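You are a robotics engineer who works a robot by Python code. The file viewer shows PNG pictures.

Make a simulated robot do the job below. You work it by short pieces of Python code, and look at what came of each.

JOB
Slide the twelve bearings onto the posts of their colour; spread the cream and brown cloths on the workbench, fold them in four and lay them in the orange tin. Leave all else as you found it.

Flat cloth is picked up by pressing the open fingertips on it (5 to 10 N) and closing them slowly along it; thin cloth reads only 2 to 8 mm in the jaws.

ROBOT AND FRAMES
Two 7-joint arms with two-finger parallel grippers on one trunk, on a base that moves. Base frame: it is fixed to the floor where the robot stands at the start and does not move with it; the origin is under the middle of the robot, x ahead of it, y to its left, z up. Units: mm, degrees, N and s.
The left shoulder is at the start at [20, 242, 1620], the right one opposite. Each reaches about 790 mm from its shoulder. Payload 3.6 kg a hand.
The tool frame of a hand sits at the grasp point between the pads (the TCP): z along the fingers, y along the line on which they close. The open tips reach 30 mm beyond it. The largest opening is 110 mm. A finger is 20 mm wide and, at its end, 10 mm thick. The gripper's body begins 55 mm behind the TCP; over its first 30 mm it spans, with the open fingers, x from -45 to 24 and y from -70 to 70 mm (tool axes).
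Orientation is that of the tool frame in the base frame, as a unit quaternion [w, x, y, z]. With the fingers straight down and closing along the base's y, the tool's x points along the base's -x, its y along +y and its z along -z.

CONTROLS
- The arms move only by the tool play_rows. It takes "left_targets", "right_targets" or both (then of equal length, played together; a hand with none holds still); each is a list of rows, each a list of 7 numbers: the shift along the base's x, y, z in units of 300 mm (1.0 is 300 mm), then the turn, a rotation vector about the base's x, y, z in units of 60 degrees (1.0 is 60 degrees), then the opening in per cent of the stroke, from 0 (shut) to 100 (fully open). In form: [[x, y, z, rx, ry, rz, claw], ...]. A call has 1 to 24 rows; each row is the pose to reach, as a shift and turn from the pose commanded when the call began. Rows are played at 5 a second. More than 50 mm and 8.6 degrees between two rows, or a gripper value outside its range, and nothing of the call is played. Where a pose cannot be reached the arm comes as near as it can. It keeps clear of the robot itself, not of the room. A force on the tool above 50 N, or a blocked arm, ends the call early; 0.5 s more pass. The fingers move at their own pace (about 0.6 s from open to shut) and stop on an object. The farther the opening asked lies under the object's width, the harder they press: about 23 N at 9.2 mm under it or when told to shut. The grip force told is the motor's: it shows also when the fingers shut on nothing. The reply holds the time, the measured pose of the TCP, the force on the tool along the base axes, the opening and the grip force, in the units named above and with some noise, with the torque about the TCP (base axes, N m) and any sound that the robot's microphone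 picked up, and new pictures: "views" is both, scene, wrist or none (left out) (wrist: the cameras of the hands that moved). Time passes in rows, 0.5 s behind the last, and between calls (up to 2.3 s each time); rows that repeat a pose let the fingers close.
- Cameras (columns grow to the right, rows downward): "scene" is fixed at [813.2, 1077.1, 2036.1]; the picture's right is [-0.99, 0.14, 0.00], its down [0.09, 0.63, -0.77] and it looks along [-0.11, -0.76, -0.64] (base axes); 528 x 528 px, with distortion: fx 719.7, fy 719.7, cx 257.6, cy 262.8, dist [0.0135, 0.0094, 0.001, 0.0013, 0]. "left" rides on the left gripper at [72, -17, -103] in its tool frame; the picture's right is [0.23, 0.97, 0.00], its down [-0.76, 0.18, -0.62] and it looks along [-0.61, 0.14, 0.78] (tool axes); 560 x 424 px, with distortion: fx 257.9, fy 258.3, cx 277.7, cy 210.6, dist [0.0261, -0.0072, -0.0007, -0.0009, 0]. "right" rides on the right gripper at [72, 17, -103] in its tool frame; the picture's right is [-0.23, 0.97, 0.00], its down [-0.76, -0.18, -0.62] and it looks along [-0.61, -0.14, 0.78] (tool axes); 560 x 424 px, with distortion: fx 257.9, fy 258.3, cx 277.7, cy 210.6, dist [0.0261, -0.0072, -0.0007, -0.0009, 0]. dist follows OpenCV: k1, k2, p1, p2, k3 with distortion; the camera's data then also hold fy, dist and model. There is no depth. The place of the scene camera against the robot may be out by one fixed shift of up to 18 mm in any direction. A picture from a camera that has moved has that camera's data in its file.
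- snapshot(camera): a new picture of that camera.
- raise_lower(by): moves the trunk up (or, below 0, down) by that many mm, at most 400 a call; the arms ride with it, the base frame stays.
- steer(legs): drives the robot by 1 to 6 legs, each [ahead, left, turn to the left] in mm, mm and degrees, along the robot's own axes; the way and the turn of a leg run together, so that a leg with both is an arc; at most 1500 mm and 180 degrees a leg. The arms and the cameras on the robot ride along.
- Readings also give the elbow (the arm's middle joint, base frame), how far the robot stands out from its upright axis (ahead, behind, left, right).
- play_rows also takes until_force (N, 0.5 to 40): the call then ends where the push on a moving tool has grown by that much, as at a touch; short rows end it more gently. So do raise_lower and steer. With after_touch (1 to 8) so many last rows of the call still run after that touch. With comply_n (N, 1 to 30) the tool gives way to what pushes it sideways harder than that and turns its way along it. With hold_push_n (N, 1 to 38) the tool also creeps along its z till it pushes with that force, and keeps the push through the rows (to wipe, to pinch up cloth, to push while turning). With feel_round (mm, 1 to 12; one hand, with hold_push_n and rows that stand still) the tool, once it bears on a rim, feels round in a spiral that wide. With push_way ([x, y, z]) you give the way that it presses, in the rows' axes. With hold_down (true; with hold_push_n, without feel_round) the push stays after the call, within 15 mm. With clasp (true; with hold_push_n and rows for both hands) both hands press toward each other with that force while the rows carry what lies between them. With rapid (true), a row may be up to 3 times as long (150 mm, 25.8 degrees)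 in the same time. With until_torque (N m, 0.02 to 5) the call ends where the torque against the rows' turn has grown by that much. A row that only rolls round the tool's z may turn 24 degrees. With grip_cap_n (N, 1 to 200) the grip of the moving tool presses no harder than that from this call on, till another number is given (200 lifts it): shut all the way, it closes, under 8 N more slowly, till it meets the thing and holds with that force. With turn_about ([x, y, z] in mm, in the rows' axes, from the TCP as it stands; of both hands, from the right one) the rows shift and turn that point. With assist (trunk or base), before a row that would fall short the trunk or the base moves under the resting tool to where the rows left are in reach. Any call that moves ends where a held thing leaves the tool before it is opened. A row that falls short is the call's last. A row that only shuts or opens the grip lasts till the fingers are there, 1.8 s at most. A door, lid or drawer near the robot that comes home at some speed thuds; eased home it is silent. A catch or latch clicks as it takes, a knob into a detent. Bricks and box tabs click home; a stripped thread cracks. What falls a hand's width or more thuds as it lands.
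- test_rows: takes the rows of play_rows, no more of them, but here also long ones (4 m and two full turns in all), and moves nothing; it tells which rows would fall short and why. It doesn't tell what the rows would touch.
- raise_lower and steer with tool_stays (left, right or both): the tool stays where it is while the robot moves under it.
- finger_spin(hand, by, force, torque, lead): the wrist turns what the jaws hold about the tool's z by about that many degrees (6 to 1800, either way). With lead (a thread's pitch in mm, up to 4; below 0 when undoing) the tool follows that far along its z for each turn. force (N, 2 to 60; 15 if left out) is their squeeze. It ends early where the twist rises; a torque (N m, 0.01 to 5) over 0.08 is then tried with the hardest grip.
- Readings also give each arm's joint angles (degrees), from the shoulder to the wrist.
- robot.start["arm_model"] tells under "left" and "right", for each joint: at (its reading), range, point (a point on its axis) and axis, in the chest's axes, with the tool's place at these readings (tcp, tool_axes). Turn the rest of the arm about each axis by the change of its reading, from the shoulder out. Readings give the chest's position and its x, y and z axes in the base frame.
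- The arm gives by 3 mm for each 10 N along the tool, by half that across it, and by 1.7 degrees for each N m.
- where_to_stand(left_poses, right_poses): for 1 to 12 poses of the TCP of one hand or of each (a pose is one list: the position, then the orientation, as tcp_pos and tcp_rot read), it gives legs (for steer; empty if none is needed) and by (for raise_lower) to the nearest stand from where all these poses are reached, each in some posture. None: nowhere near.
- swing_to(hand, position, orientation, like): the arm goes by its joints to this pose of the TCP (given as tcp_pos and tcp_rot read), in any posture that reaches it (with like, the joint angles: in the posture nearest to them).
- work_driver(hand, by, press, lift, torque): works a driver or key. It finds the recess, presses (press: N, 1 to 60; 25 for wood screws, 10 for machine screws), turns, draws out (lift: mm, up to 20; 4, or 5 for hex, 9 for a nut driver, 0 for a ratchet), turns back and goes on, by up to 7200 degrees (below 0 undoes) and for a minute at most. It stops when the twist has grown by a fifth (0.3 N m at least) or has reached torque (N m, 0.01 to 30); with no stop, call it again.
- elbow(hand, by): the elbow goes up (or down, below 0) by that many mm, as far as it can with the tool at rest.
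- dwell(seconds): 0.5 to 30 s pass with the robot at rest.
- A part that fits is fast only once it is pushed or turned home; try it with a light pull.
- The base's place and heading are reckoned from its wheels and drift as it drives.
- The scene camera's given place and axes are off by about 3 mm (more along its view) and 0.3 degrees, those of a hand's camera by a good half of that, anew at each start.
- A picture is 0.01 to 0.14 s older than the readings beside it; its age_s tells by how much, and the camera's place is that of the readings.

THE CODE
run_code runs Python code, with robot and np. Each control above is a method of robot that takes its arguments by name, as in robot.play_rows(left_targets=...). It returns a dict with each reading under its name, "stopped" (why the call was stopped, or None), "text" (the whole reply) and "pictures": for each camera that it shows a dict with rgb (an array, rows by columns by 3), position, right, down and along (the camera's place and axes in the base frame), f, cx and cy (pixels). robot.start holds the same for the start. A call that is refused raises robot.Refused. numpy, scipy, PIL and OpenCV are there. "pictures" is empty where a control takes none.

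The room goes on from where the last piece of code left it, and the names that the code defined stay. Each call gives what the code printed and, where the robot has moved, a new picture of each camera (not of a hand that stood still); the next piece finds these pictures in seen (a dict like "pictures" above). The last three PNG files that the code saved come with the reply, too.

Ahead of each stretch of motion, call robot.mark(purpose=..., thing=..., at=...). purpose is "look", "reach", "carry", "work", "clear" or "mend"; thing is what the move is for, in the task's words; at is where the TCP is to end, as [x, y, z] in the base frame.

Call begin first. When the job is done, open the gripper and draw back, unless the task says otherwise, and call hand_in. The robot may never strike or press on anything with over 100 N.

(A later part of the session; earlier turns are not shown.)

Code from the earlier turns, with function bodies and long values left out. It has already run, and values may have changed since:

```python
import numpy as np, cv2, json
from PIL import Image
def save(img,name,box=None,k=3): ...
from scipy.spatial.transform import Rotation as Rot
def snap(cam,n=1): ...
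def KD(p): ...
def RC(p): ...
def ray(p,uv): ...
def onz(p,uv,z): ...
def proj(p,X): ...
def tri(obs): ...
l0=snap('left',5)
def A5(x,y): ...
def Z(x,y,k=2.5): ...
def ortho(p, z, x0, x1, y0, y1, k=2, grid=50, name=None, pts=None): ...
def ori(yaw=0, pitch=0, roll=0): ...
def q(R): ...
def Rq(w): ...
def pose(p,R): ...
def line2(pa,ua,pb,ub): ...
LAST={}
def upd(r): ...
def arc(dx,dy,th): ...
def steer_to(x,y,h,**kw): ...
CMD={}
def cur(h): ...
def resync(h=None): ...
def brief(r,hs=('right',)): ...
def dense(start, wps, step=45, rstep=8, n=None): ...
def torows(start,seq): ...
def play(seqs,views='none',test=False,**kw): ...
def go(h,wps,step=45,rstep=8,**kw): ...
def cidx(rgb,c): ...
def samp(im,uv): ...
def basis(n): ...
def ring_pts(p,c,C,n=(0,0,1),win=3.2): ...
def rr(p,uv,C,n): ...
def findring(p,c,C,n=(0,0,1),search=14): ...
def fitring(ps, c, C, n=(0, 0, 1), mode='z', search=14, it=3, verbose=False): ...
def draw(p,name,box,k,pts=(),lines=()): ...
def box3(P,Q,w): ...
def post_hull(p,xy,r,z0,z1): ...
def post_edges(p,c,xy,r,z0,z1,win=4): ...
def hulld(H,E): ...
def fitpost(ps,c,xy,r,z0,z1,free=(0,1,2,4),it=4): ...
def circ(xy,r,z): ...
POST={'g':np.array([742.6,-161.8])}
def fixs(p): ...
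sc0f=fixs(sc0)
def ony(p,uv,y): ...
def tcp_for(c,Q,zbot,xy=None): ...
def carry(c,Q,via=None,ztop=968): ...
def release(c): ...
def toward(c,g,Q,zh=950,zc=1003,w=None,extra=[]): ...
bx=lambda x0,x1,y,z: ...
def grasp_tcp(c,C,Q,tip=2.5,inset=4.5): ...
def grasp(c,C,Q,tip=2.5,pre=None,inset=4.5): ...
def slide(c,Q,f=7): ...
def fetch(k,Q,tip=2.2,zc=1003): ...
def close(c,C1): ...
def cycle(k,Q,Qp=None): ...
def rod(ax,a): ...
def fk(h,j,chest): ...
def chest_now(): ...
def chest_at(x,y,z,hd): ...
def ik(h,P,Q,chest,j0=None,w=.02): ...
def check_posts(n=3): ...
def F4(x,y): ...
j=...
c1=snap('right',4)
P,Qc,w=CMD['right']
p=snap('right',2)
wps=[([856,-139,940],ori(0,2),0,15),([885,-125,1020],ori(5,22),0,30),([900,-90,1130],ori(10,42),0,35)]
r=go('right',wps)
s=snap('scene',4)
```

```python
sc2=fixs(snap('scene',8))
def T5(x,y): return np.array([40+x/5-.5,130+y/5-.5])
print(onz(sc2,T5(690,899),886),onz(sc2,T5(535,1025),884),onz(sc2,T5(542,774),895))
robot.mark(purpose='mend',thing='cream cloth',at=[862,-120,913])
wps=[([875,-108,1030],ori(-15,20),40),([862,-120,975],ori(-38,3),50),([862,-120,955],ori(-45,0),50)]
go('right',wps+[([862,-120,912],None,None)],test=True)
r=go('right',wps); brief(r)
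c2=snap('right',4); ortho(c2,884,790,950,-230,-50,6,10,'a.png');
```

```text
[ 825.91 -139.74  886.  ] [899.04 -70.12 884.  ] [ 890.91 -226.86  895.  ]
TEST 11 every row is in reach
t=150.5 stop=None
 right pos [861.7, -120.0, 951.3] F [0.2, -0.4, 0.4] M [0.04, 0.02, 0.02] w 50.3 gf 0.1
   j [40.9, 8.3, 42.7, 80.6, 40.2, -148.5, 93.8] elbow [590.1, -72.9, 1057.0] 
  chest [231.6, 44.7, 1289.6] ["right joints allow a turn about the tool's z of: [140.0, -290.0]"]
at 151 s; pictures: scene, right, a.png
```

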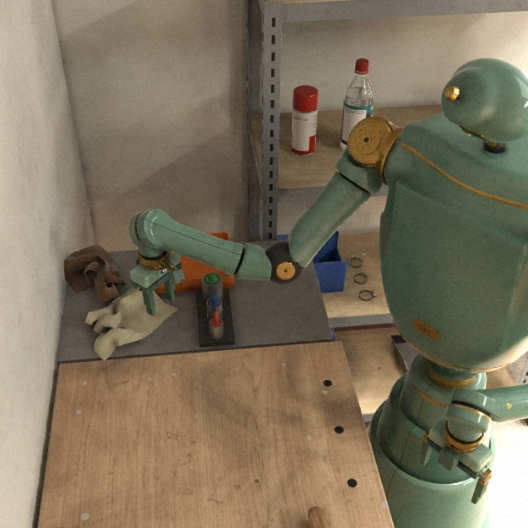

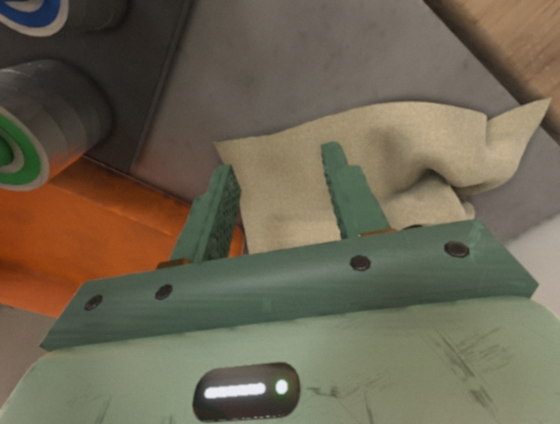

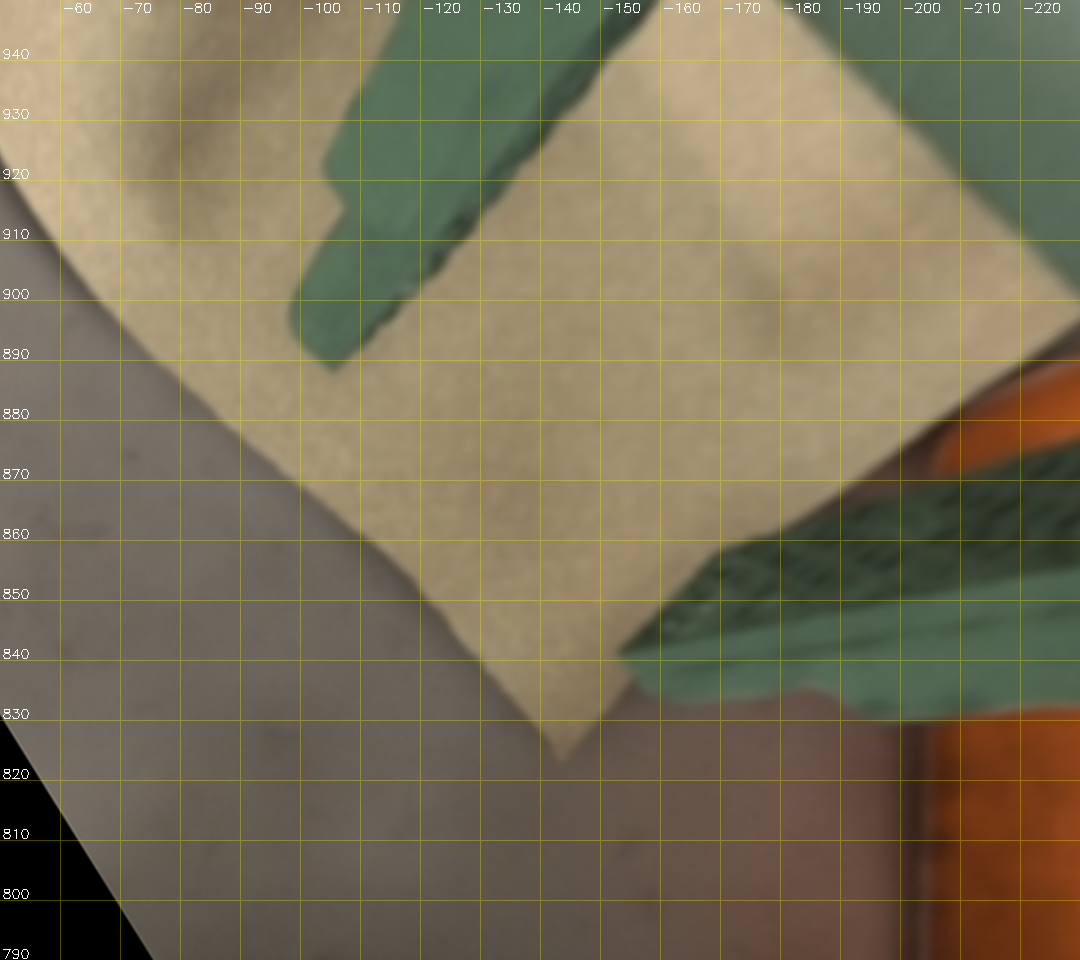

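```python
Q=ori(-43,0)
r=go('right',[([863.6,-125.4,922],Q,52)])
r=go('right',[([863.6,-125.4,905],Q,None,4)],until_force=4); brief(r)
P,Qc,w=CMD['right']
ws=[52,52]+list(np.linspace(52,0,11)[1:])+[0,0]
r=play({'right':[(P+[0,0,-.03*(i+1)],Qc,a) for i,a in enumerate(ws)]},hold_push_n=7); CMD['right'][2]=0; brief(r)
p=snap('right',2); save(p['rgb'],'b.png',(150,70,410,260),4)
```

```text
t=152.5 stop=stopped in row 4 (right hand): the force on the tool changed by as much as was asked; the commanded pose now lies on the row's line, as far along as the tool got
 right pos [863.1, -125.8, 913.3] F [-0.2, 0.0, 0.3] M [0.01, -0.05, -0.01] w 50.3 gf 0.0
   j [35.4, 12.5, 38.0, 75.9, 42.7, -138.6, 90.5] elbow [581.9, -104.2, 1043.0] 
  chest [231.5, 44.7, 1289.3] ["right joints allow a turn about the tool's z of: [140.0, -280.0]", "stopped in row 4 (right hand): the force on the tool changed by as much as was asked; the commanded pose now lies on the row's line, as far along as the tool got"]
t=166.8 stop=None
 right pos [863.5, -125.4, 912.8] F [0.2, -0.6, 7.2] M [-0.03, -0.09, -0.01] w 2.7 gf 11.2
   j [35.1, 12.5, 37.7, 76.1, 42.3, -137.7, 90.1] elbow [581.0, -104.9, 1042.0] 
  chest [231.1, 44.7, 1289.3] ["right joints allow a turn about the tool's z of: [140.0, -280.0]"]
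at 167 s; pictures: scene, right, b.png
```

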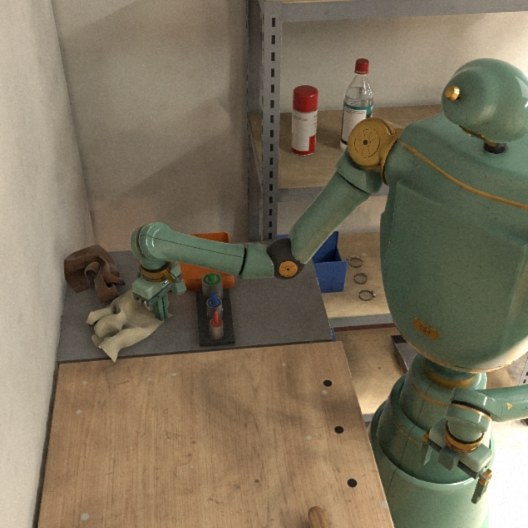

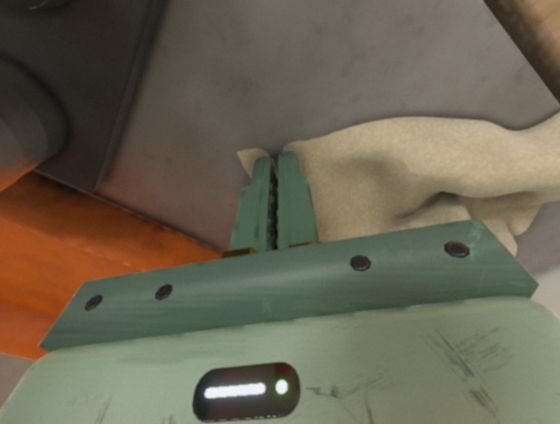

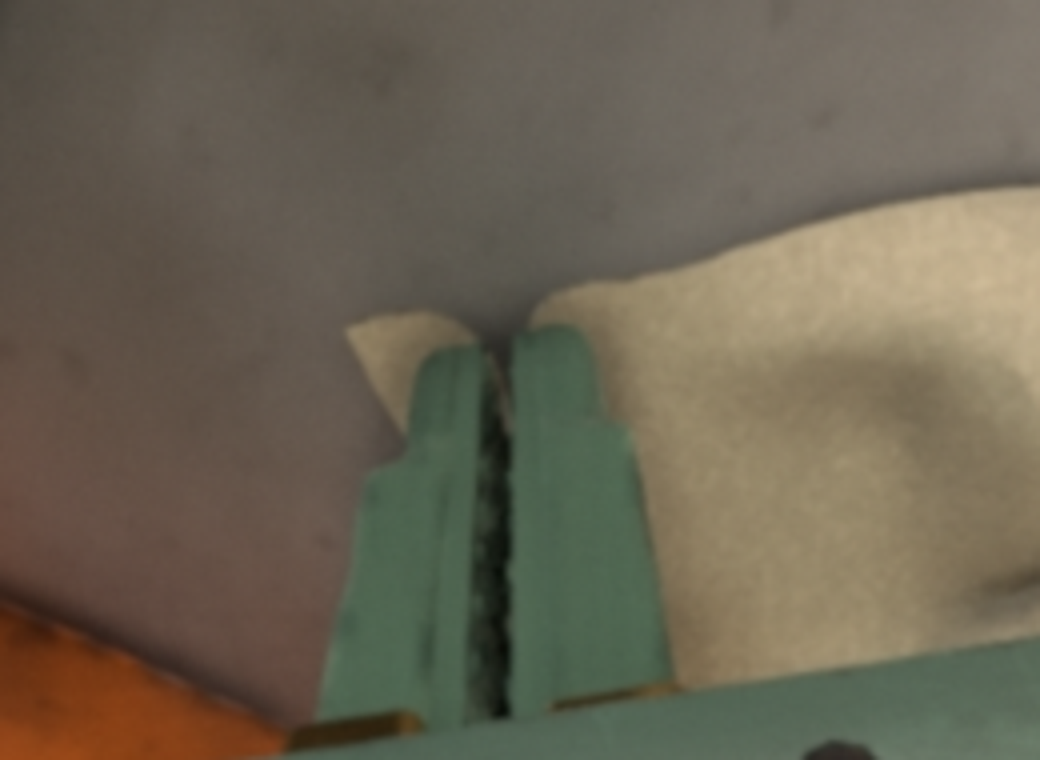

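```python
robot.mark(purpose='carry',thing='cream cloth to the workbench',at=[700,200,1200])
r=go('right',[([866,-124,935],Q,0,12),([882,-112,1000],ori(-30,14),0,25)]); brief(r)
print(r['right_width'])
assert r['right_width']>1.0
r=go('right',[([900,-70,1130],ori(-5,42),0,35),([890,-10,1240],ori(15,58),0,35)]); brief(r)
s=snap('scene',4); save(s['rgb'],'a.png',(40,130,260,400),5)
```

```text
t=168.4 stop=None
 right pos [881.1, -111.7, 997.3] F [-0.3, 0.0, -0.4] M [0.0, -0.05, -0.01] w 2.7 gf 11.3
   j [36.8, 11.9, 29.8, 89.7, 41.9, -145.0, 84.5] elbow [584.9, -94.1, 1047.8] 
  chest [231.9, 44.7, 1289.3] ["right joints allow a turn about the tool's z of: [160.0, -280.0]"]
2.7
t=170.8 stop=None
 right pos [889.5, -9.9, 1237.4] F [-0.5, 0.1, -0.7] M [0.02, -0.1, -0.05] w 2.7 gf 10.6
   j [41.9, 24.1, 10.4, 118.2, 53.7, -127.9, 56.4] elbow [626.0, -130.1, 1082.9] 
  chest [231.8, 44.5, 1289.8] ["right joints allow a turn about the tool's z of: [180.0, -260.0]"]
at 173 s; pictures: scene, right, a.png
```

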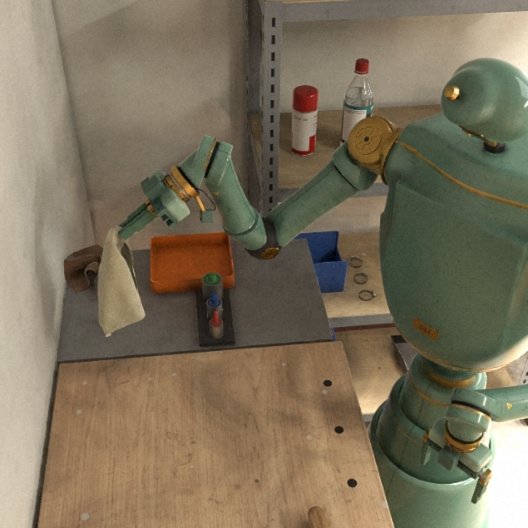

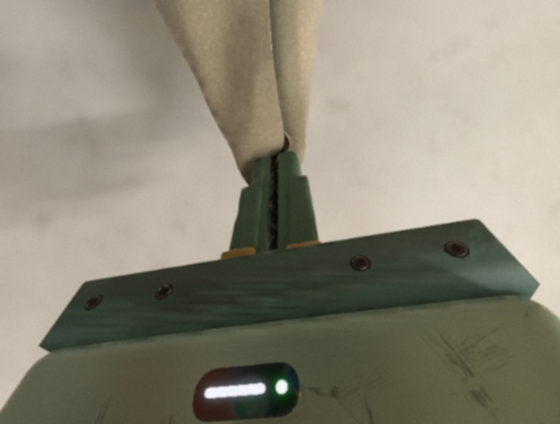

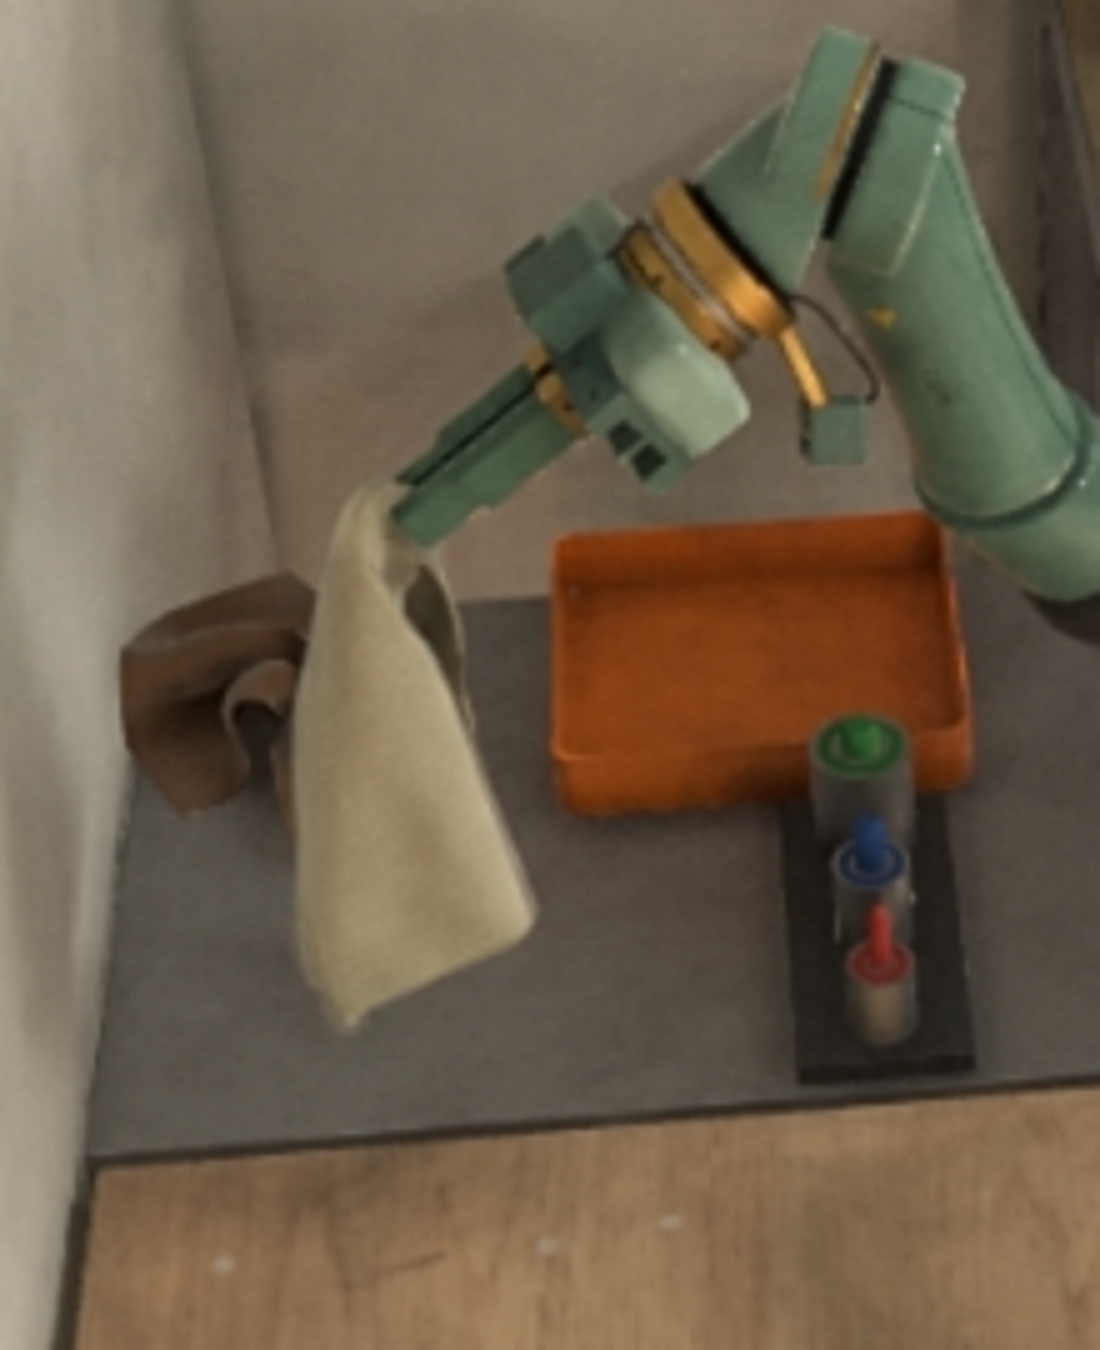

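```python
l1=snap('left',3)
a=ortho(l1,100,200,800,-100,700,1.2,50); b=ortho(l0,100,0,600,-300,500,1.2,50); c=ortho(sc0f,100,0,600,-400,400,1.2,50);d=ortho(sc2,100,100,700,-400,400,1.2,50)
Image.fromarray(np.vstack([np.hstack([a,b]),np.hstack([c,d])])).save('a.png')
print(LAST['stands out'],LAST['robot x, y, heading'])
ps=lambda y:[pose([790,y,912],ori()),pose([520,y,912],ori())]
print(robot.where_to_stand(left_poses=ps(320),right_poses=ps(60))['text'])
```

```text
[560.0, 320.0, 360.0, 470.0] [208.5, 31.5, 36.3]
legs: [[0.0, 75.0, 0.0], [0.0, 0.0, -30.0]]
by: -300.0
at 174 s; pictures: scene, a.png
```

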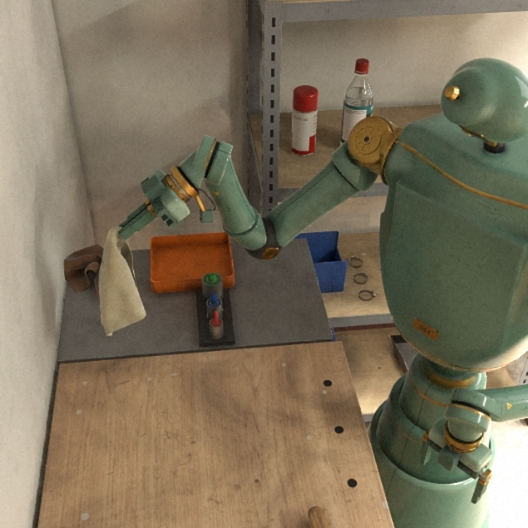

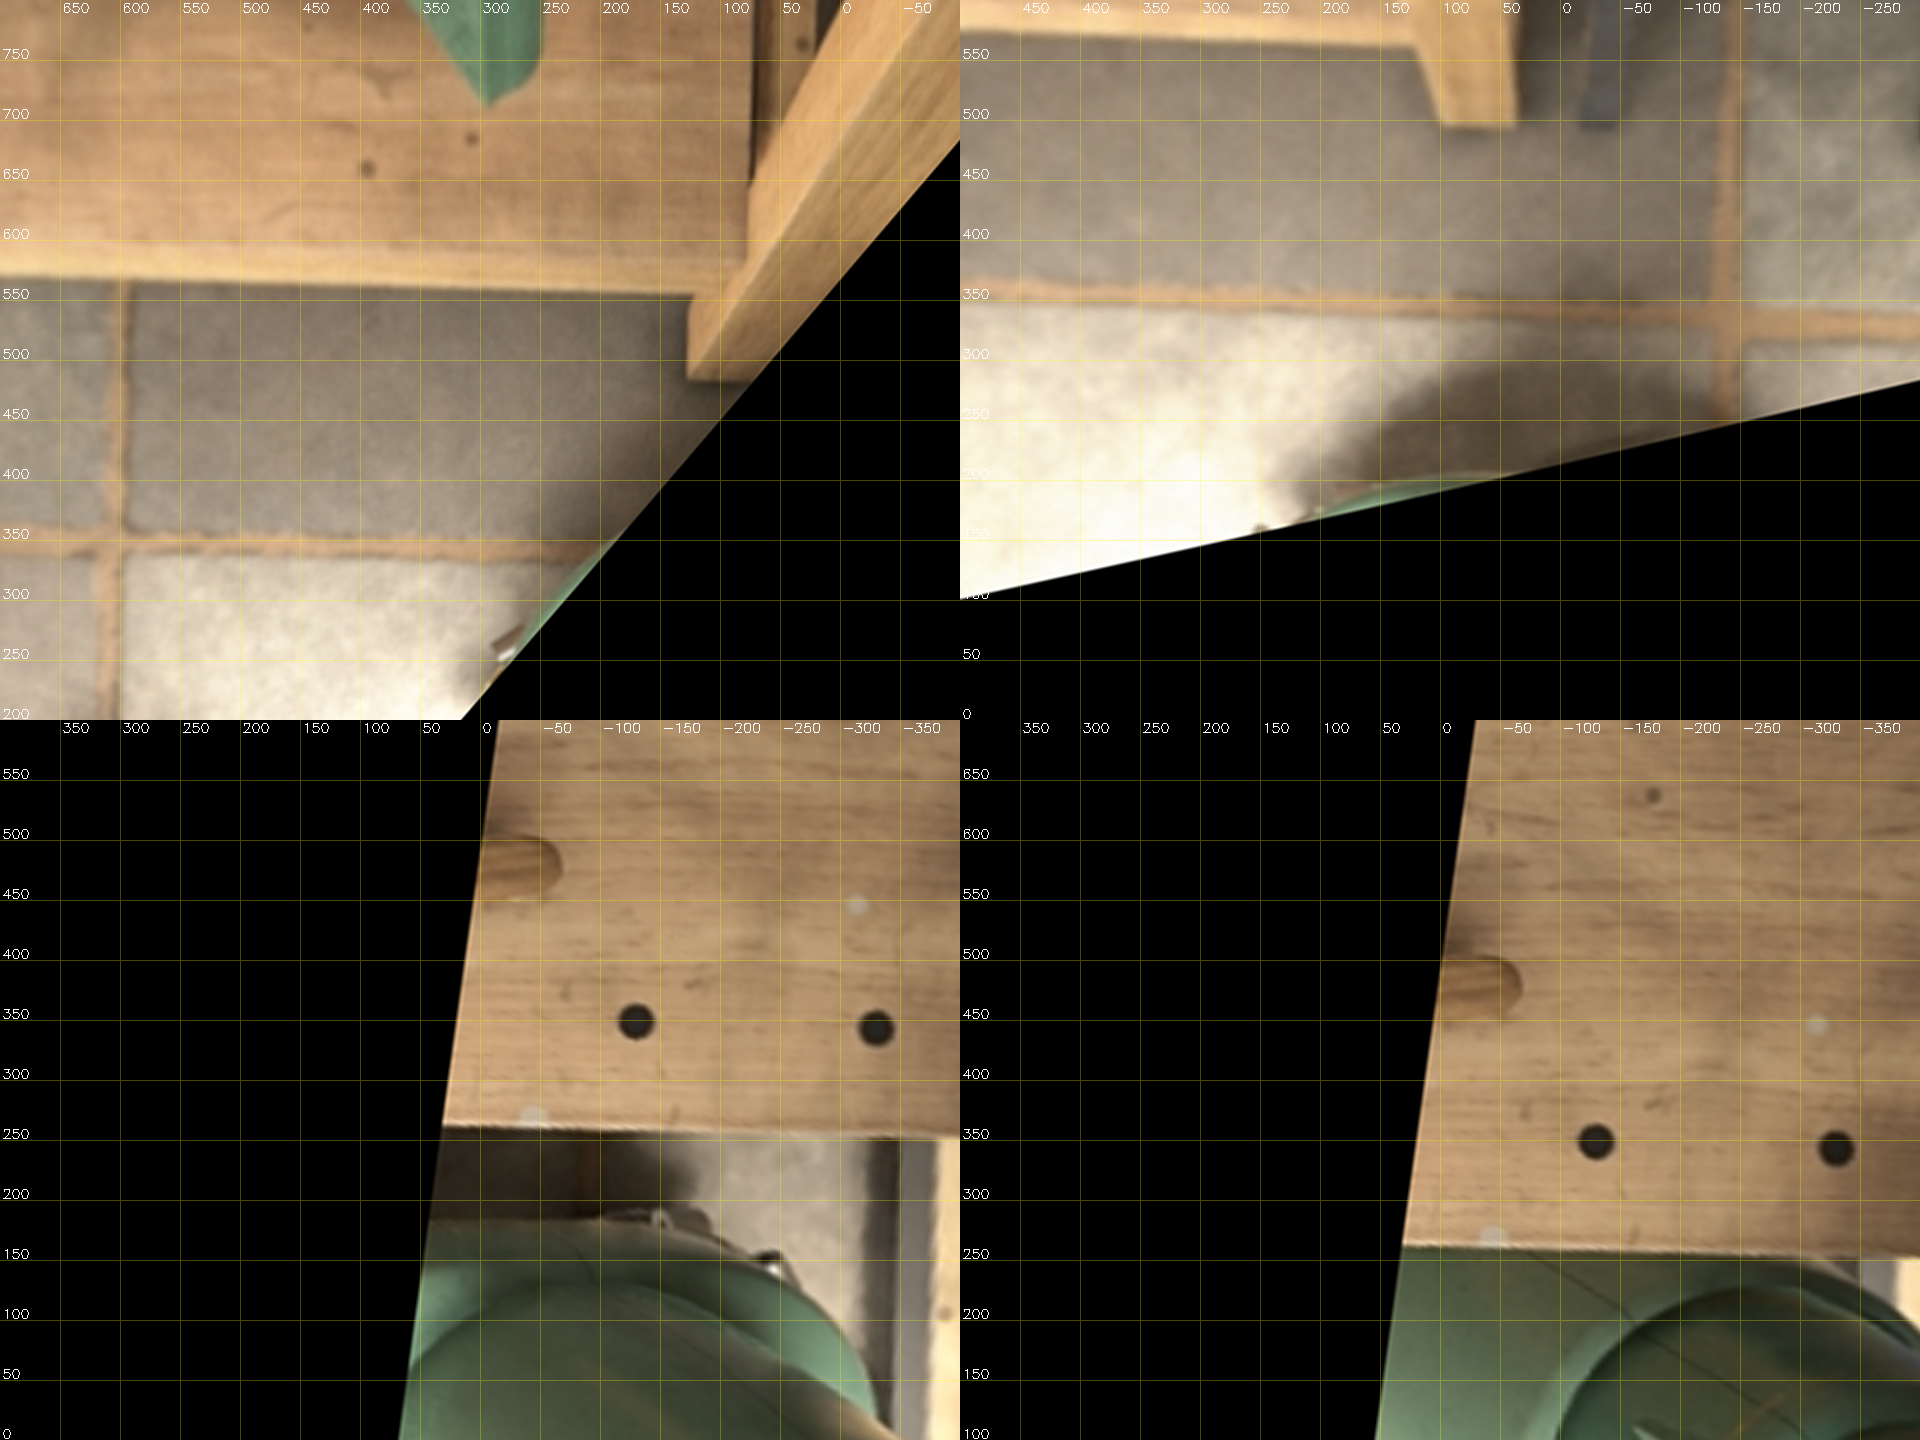

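```python
robot.mark(purpose='carry',thing='cream cloth to the workbench',at=[730,90,1260])
r=upd(robot.raise_lower(by=130,tool_stays='right')); brief(r,('left','right')); resync(); CMD['right'][2]=0
sr=dense(CMD['right'],[([800,130,1260],ori(28,58),0),([660,215,1270],ori(38,58),0)],step=35)
L=CMD['left']; sl=dense(L,[(L[0]+[-15,45,60],ori(30,20),60)],step=12)
play({'left':sl,'right':sr},test=True)
j=LAST['right_joint angles']
for s in sr:
    j,e,pts=ik('right',s[0],s[1],chest_now(),j); print(s[0].round(),round(e,1),j.round(),pts[3].round())
```

```text
t=176.8 stop=None
 left pos [309.9, 320.6, 943.4] F [0.2, 0.4, 0.2] M [-0.06, 0.01, 0.01] w 110.0 gf 0.0
   j [-11.1, 11.8, -21.8, 115.6, 49.2, -124.2, 67.9] elbow [27.1, 260.0, 1112.9]
 right pos [889.9, -10.2, 1236.7] F [-0.4, 0.3, -0.2] M [-0.01, -0.04, -0.07] w 2.7 gf 11.1
   j [19.9, 26.7, 6.1, 112.6, 35.3, -93.6, 48.9] elbow [553.1, -196.9, 1166.0] 
  chest [216.4, 33.4, 1419.7] 
TEST 10 every row is in reach
[ 872.   18. 1241.] 0.0 [ 21.  24.   3. 115.  35. -96.  50.] [ 551. -183. 1163.]
[ 854.   46. 1246.] 0.0 [ 22.  22.   0. 117.  35. -99.  51.] [ 549. -167. 1160.]
[ 836.   74. 1251.] 0.0 [  23.   19.   -3.  118.   34. -101.   51.] [ 547. -151. 1158.]
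[ 818.  102. 1255.] 0.0 [  25.   17.   -6.  119.   34. -103.   52.] [ 544. -133. 1157.]
[ 800.  130. 1260.] 0.0 [  26.   14.   -9.  119.   33. -105.   52.] [ 542. -115. 1157.]
[ 772.  147. 1262.] 0.0 [  26.   11.  -12.  122.   32. -108.   54.] [ 530. -103. 1152.]
[ 744.  164. 1264.] 0.0 [  25.    8.  -15.  125.   31. -111.   55.] [ 518.  -91. 1147.]
[ 716.  181. 1266.] 0.0 [  24.    5.  -18.  127.   29. -113.   56.] [ 506.  -78. 1144.]
[ 688.  198. 1268.] 0.0 [  24.    2.  -22.  128.   27. -115.   57.] [ 493.  -65. 1142.]
[ 660.  215. 1270.] 0.0 [  23.   -1.  -26.  129.   25. -117.   58.] [ 480.  -52. 1141.]
at 177 s; pictures: scene, left
```

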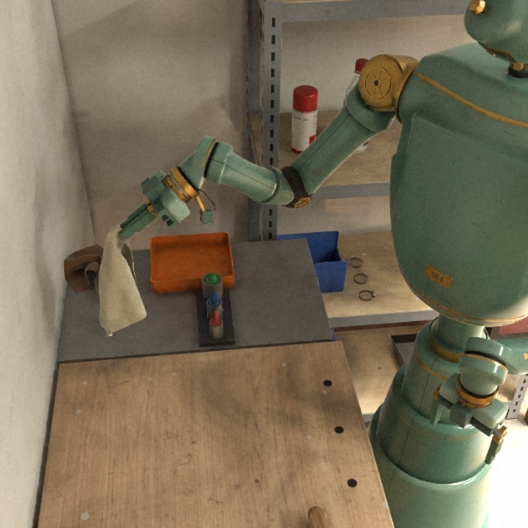

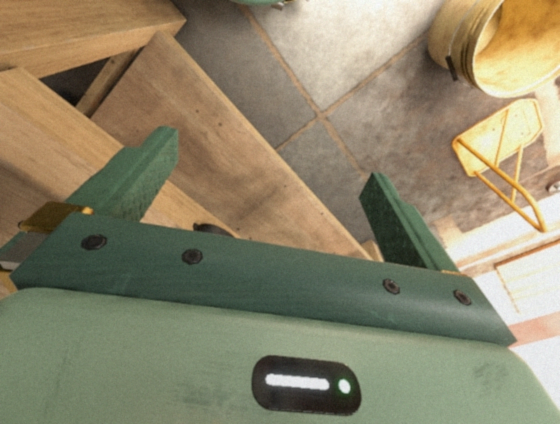

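```python
def r2w(p,Q=None):
    x,y,h=LAST['robot x, y, heading']; Rz=Rot.from_euler('z',h,degrees=True); P=Rz.apply(p)+[x,y,0]
    return P if Q is None else (P,Rz*Q)
a,Qa=r2w([300,160,1040],ori(-25,35)); b,Qb=r2w([370,130,1090],ori(-55,70))
sl=dense(CMD['left'],[(a,Qa,70),(b,Qb,45)],step=35)
sr=dense(CMD['right'],[([800,130,1260],ori(28,58),0),([660,215,1270],ori(38,58),0)],step=27)
t=play({'left':sl,'right':sr},test=True); assert 'every row' in t['text']
r=play({'left':sl,'right':sr}); brief(r,('left','right'))
r=steer_to(258,180,0); brief(r,('left','right')); print(r['robot x, y, heading'],r['stands out']); resync(); CMD['right'][2]=0
```

```text
TEST 14 every row is in reach
t=180.4 stop=None
 left pos [429.8, 355.2, 1091.1] F [1.0, 1.4, 0.6] M [-0.03, 0.1, -0.19] w 44.9 gf 0.0
   j [11.8, 56.2, -50.9, 118.5, 60.7, -10.9, -13.7] elbow [-12.1, 470.9, 1234.2]
 right pos [659.8, 214.8, 1271.1] F [-0.8, 0.2, -0.8] M [0.04, -0.12, -0.1] w 2.7 gf 11.0
   j [23.4, -1.0, -26.0, 128.8, 25.4, -117.5, 58.0] elbow [479.2, -51.1, 1141.0] 
  chest [216.5, 33.4, 1419.6] ["left joints allow a turn about the tool's z of: [320.0, -210.0]", "right joints allow a turn about the tool's z of: [20.0, -330.0]"]
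t=182.8 stop=None
 left pos [629.3, 310.5, 1091.2] F [1.9, 0.5, 0.9] M [0.07, 0.14, -0.22] w 44.9 gf 0.0
   j [11.8, 56.2, -50.9, 118.5, 60.8, -10.9, -13.7] elbow [345.0, 668.0, 1234.0]
 right pos [729.9, 60.4, 1271.2] F [-0.6, 1.0, -0.7] M [-0.05, -0.1, -0.12] w 2.7 gf 10.8
   j [23.5, -1.0, -25.9, 128.8, 25.6, -117.5, 57.9] elbow [426.3, -45.0, 1141.0] 
  chest [265.8, 180.1, 1419.6] 
[263.4, 176.7, -0.6] [500.0, 320.0, 560.0, 300.0]
at 183 s; pictures: scene, right, left
```

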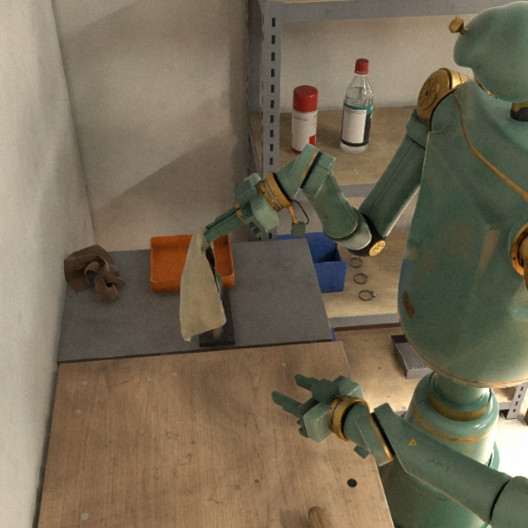

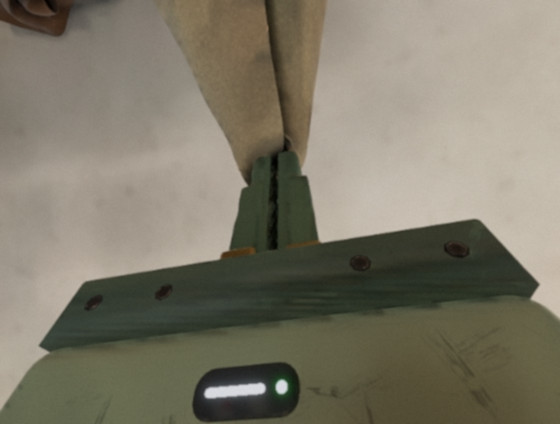

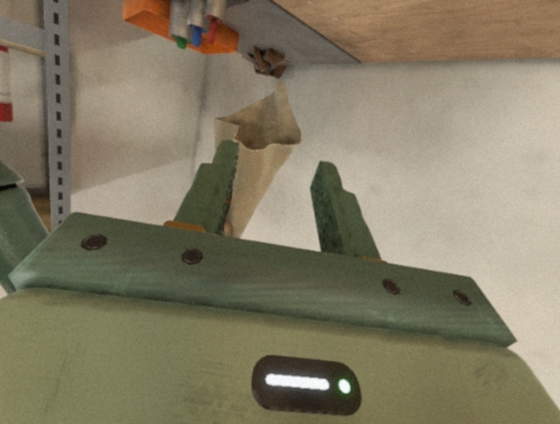

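```python
robot.dwell(seconds=1.5)
h1=snap('left',5); s1=fixs(snap('scene',8))
def rot180(p,box,k,name):
    im=Image.fromarray(p['rgb']).crop(box); im=im.resize((im.width*k,im.height*k),Image.BICUBIC).rotate(180); im.save(name)
    return lambda x,y: np.array([box[2]-x/k-.5,box[3]-y/k-.5])
U=rot180(h1,(190,60,330,240),7,'a.png')
save(s1['rgb'],'b.png',(160,215,260,355),9); V=lambda x,y:np.array([160+x/9-.5,215+y/9-.5])
```

```text
at 187 s; pictures: scene, a.png, b.png
```

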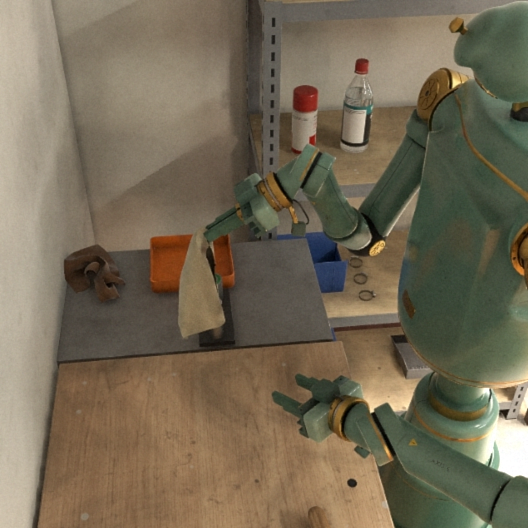

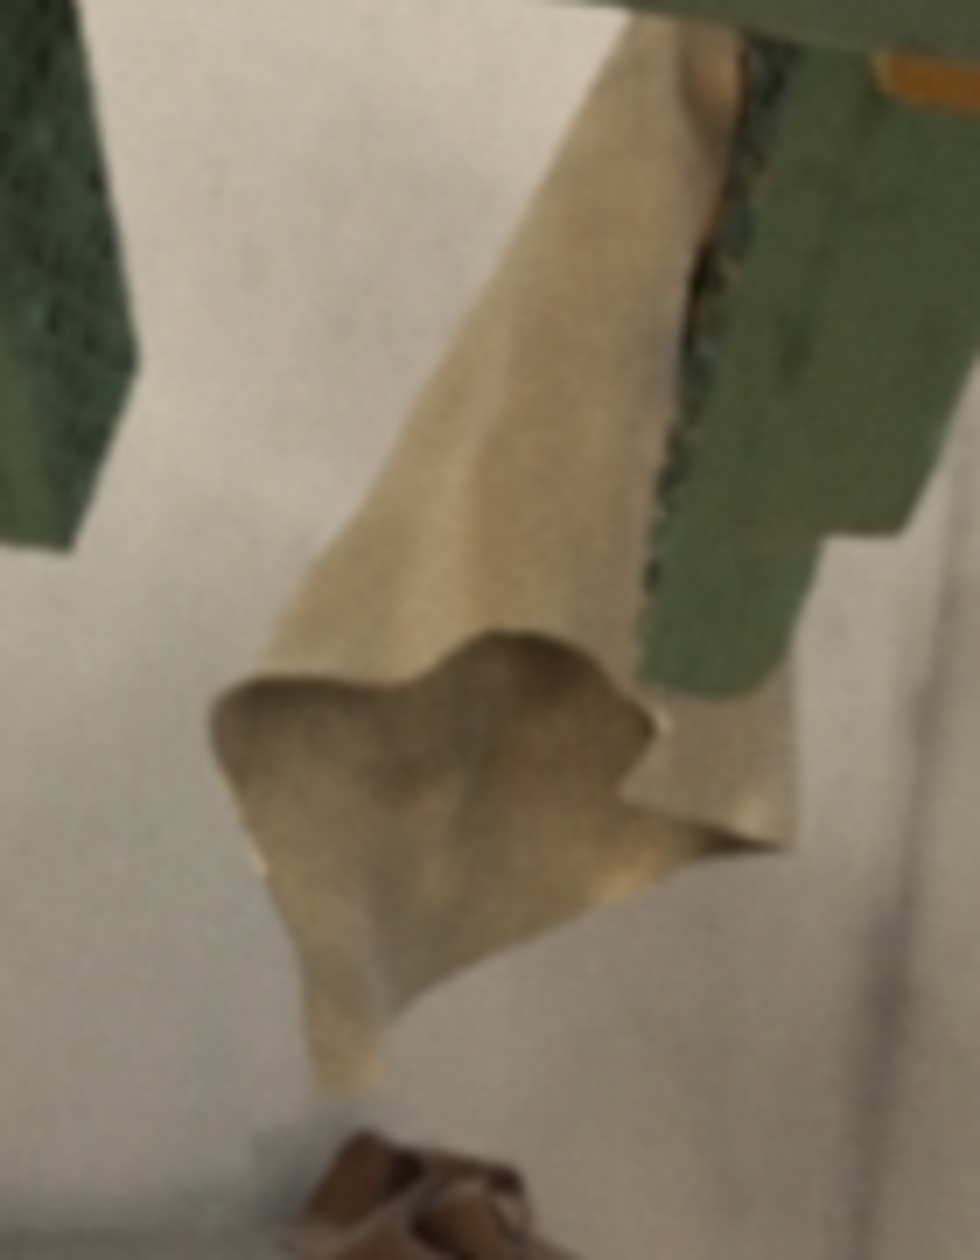

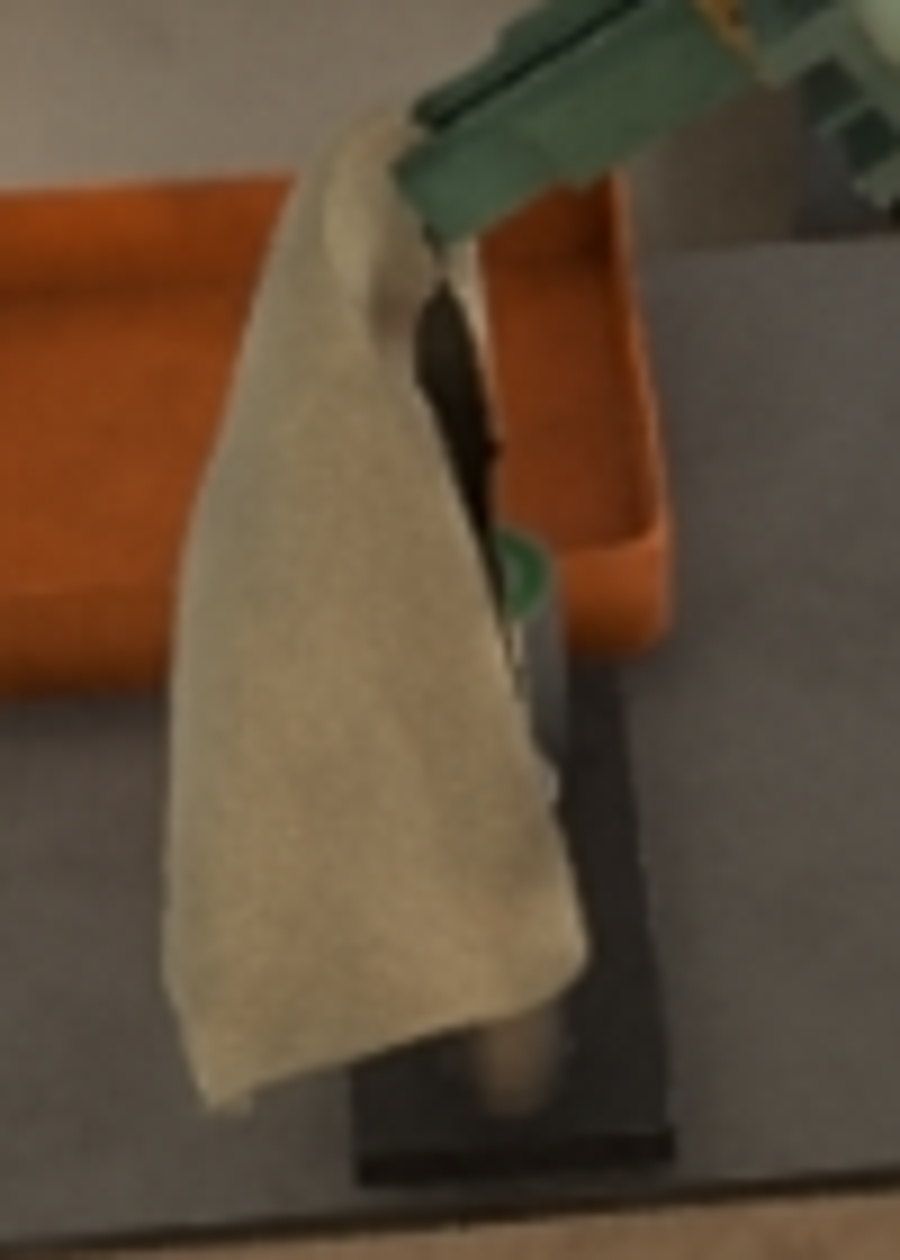

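```python
print('C',tri([(h1,U(350,1092)),(s1,V(235,1112))]))
print('lobe',tri([(h1,U(230,690)),(s1,V(210,1100))]))
print('arch',tri([(h1,U(520,632)),(s1,V(560,990))]))
print('B?',tri([(h1,U(660,725)),(s1,V(585,950))]), tri([(h1,U(660,725)),(s1,V(552,790))]))
print('D?',tri([(h1,U(790,845)),(s1,V(495,450))]),tri([(h1,U(790,845)),(s1,V(552,790))]))
P,Qc=cur('right'); print('tip',P+Qc.apply([0,0,30]))
draw(h1,'a.png',(100,0,320,100),7,pts=[[*POST[c],965] for c in 'gbr']);
Pl,Ql=cur('left')
draw(s1,'b.png',(160,160,400,460),4,pts=[P+Qc.apply([10,11,30]),P+Qc.apply([-10,11,30])]+[Pl+Ql.apply([a,b,30]) for a in(-10,10) for b in(-22.5,22.5)]);
```

```text
C (array([812.11,  61.01, 996.06]), [array([ 1.2, -0.5]), array([ 0.5, -0.8])])
lobe (array([ 815.55,  125.34, 1068.58]), [array([ 2.9, -1.1]), array([ 1.3, -2. ])])
arch (array([ 743.  ,  127.7 , 1089.66]), [array([ 1.5, -0.5]), array([ 0.7, -0.8])])
B? (array([ 732.04,  100.8 , 1077.96]), [array([ 4.7, -1.5]), array([ 2.4, -2.4])]) (array([ 742.2 ,   67.22, 1084.91]), [array([-2.2,  0.8]), array([-1.2,  1.3])])
D? (array([ 753.7 ,  -44.45, 1076.66]), [array([-9.1,  3.2]), array([-5.8,  5.7])]) (array([ 733.76,   37.34, 1064.23]), [array([ 3.3, -1. ]), array([ 1.9, -1.7])])
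tip [ 755.33   61.03 1255.3 ]
at 187 s; pictures: a.png, b.png
```

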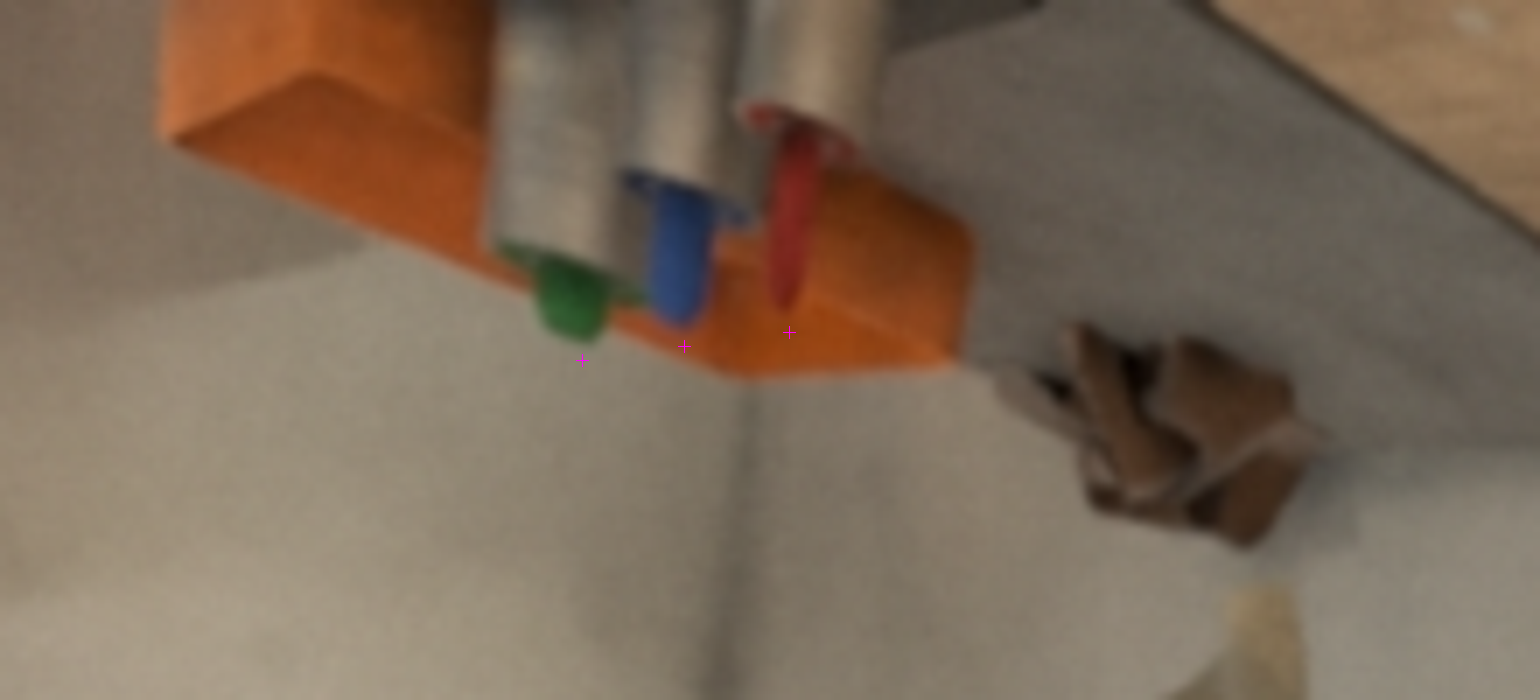

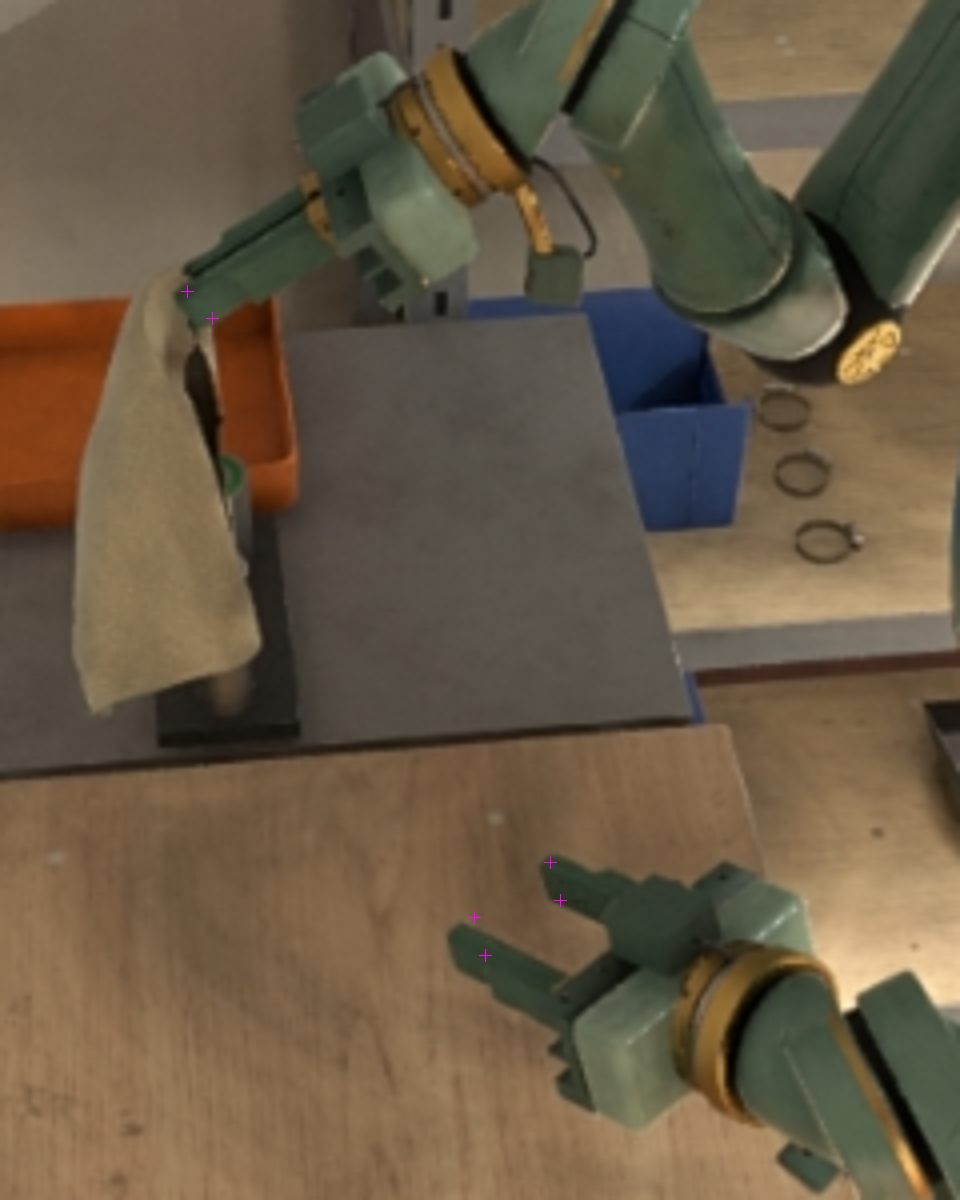

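```python
robot.mark(purpose='reach',thing='second corner of the cream cloth',at=[760,130,1070])
sr=dense(CMD['right'],[([770,100,1275],ori(0,56),0)],step=7)
sl=dense(CMD['left'],[([665,165,1065],ori(-22,84),45)],step=18)
t=play({'left':sl,'right':sr},test=True)
j,e,pts=ik('left',sl[-1][0],sl[-1][1],chest_now()); print(e,j,pts[3],pts[5])
if 'every row' in t['text']:
    r=play({'left':sl,'right':sr}); brief(r,('left','right')); robot.dwell(seconds=1.5)
    h2=snap('left',5); s2=fixs(snap('scene',8))
    U2=rot180(h2,(150,0,430,260),5,'a.png')
    save(s2['rgb'],'b.png',(140,225,280,385),8); V2=lambda x,y:np.array([140+x/8-.5,225+y/8-.5])
```

```text
TEST 9 every row is in reach
0.02248535298653122 [-16.62 -13.81 -21.61  99.44  24.03  -5.37 -40.45] [ 221.75  337.5  1124.95] [ 489.78  235.78 1084.81]
t=190.5 stop=None
 left pos [664.5, 164.7, 1064.7] F [1.7, 0.6, 0.8] M [0.01, 0.09, -0.14] w 44.9 gf 0.1
   j [-9.0, 0.3, -35.7, 99.4, -64.2, -18.0, 68.1] elbow [255.9, 406.0, 1108.2]
 right pos [769.7, 99.7, 1274.9] F [-0.5, 0.7, -0.1] M [-0.04, -0.05, -0.08] w 2.7 gf 10.5
   j [30.6, -6.6, -28.2, 115.9, 21.3, -115.7, 60.3] elbow [458.0, -13.8, 1163.9] 
  chest [265.9, 179.4, 1419.9] ["left joints allow a turn about the tool's z of: [350.0, -10.0]", "right joints allow a turn about the tool's z of: [10.0, -320.0]"]
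at 192 s; pictures: scene, right, left, a.png, b.png
```

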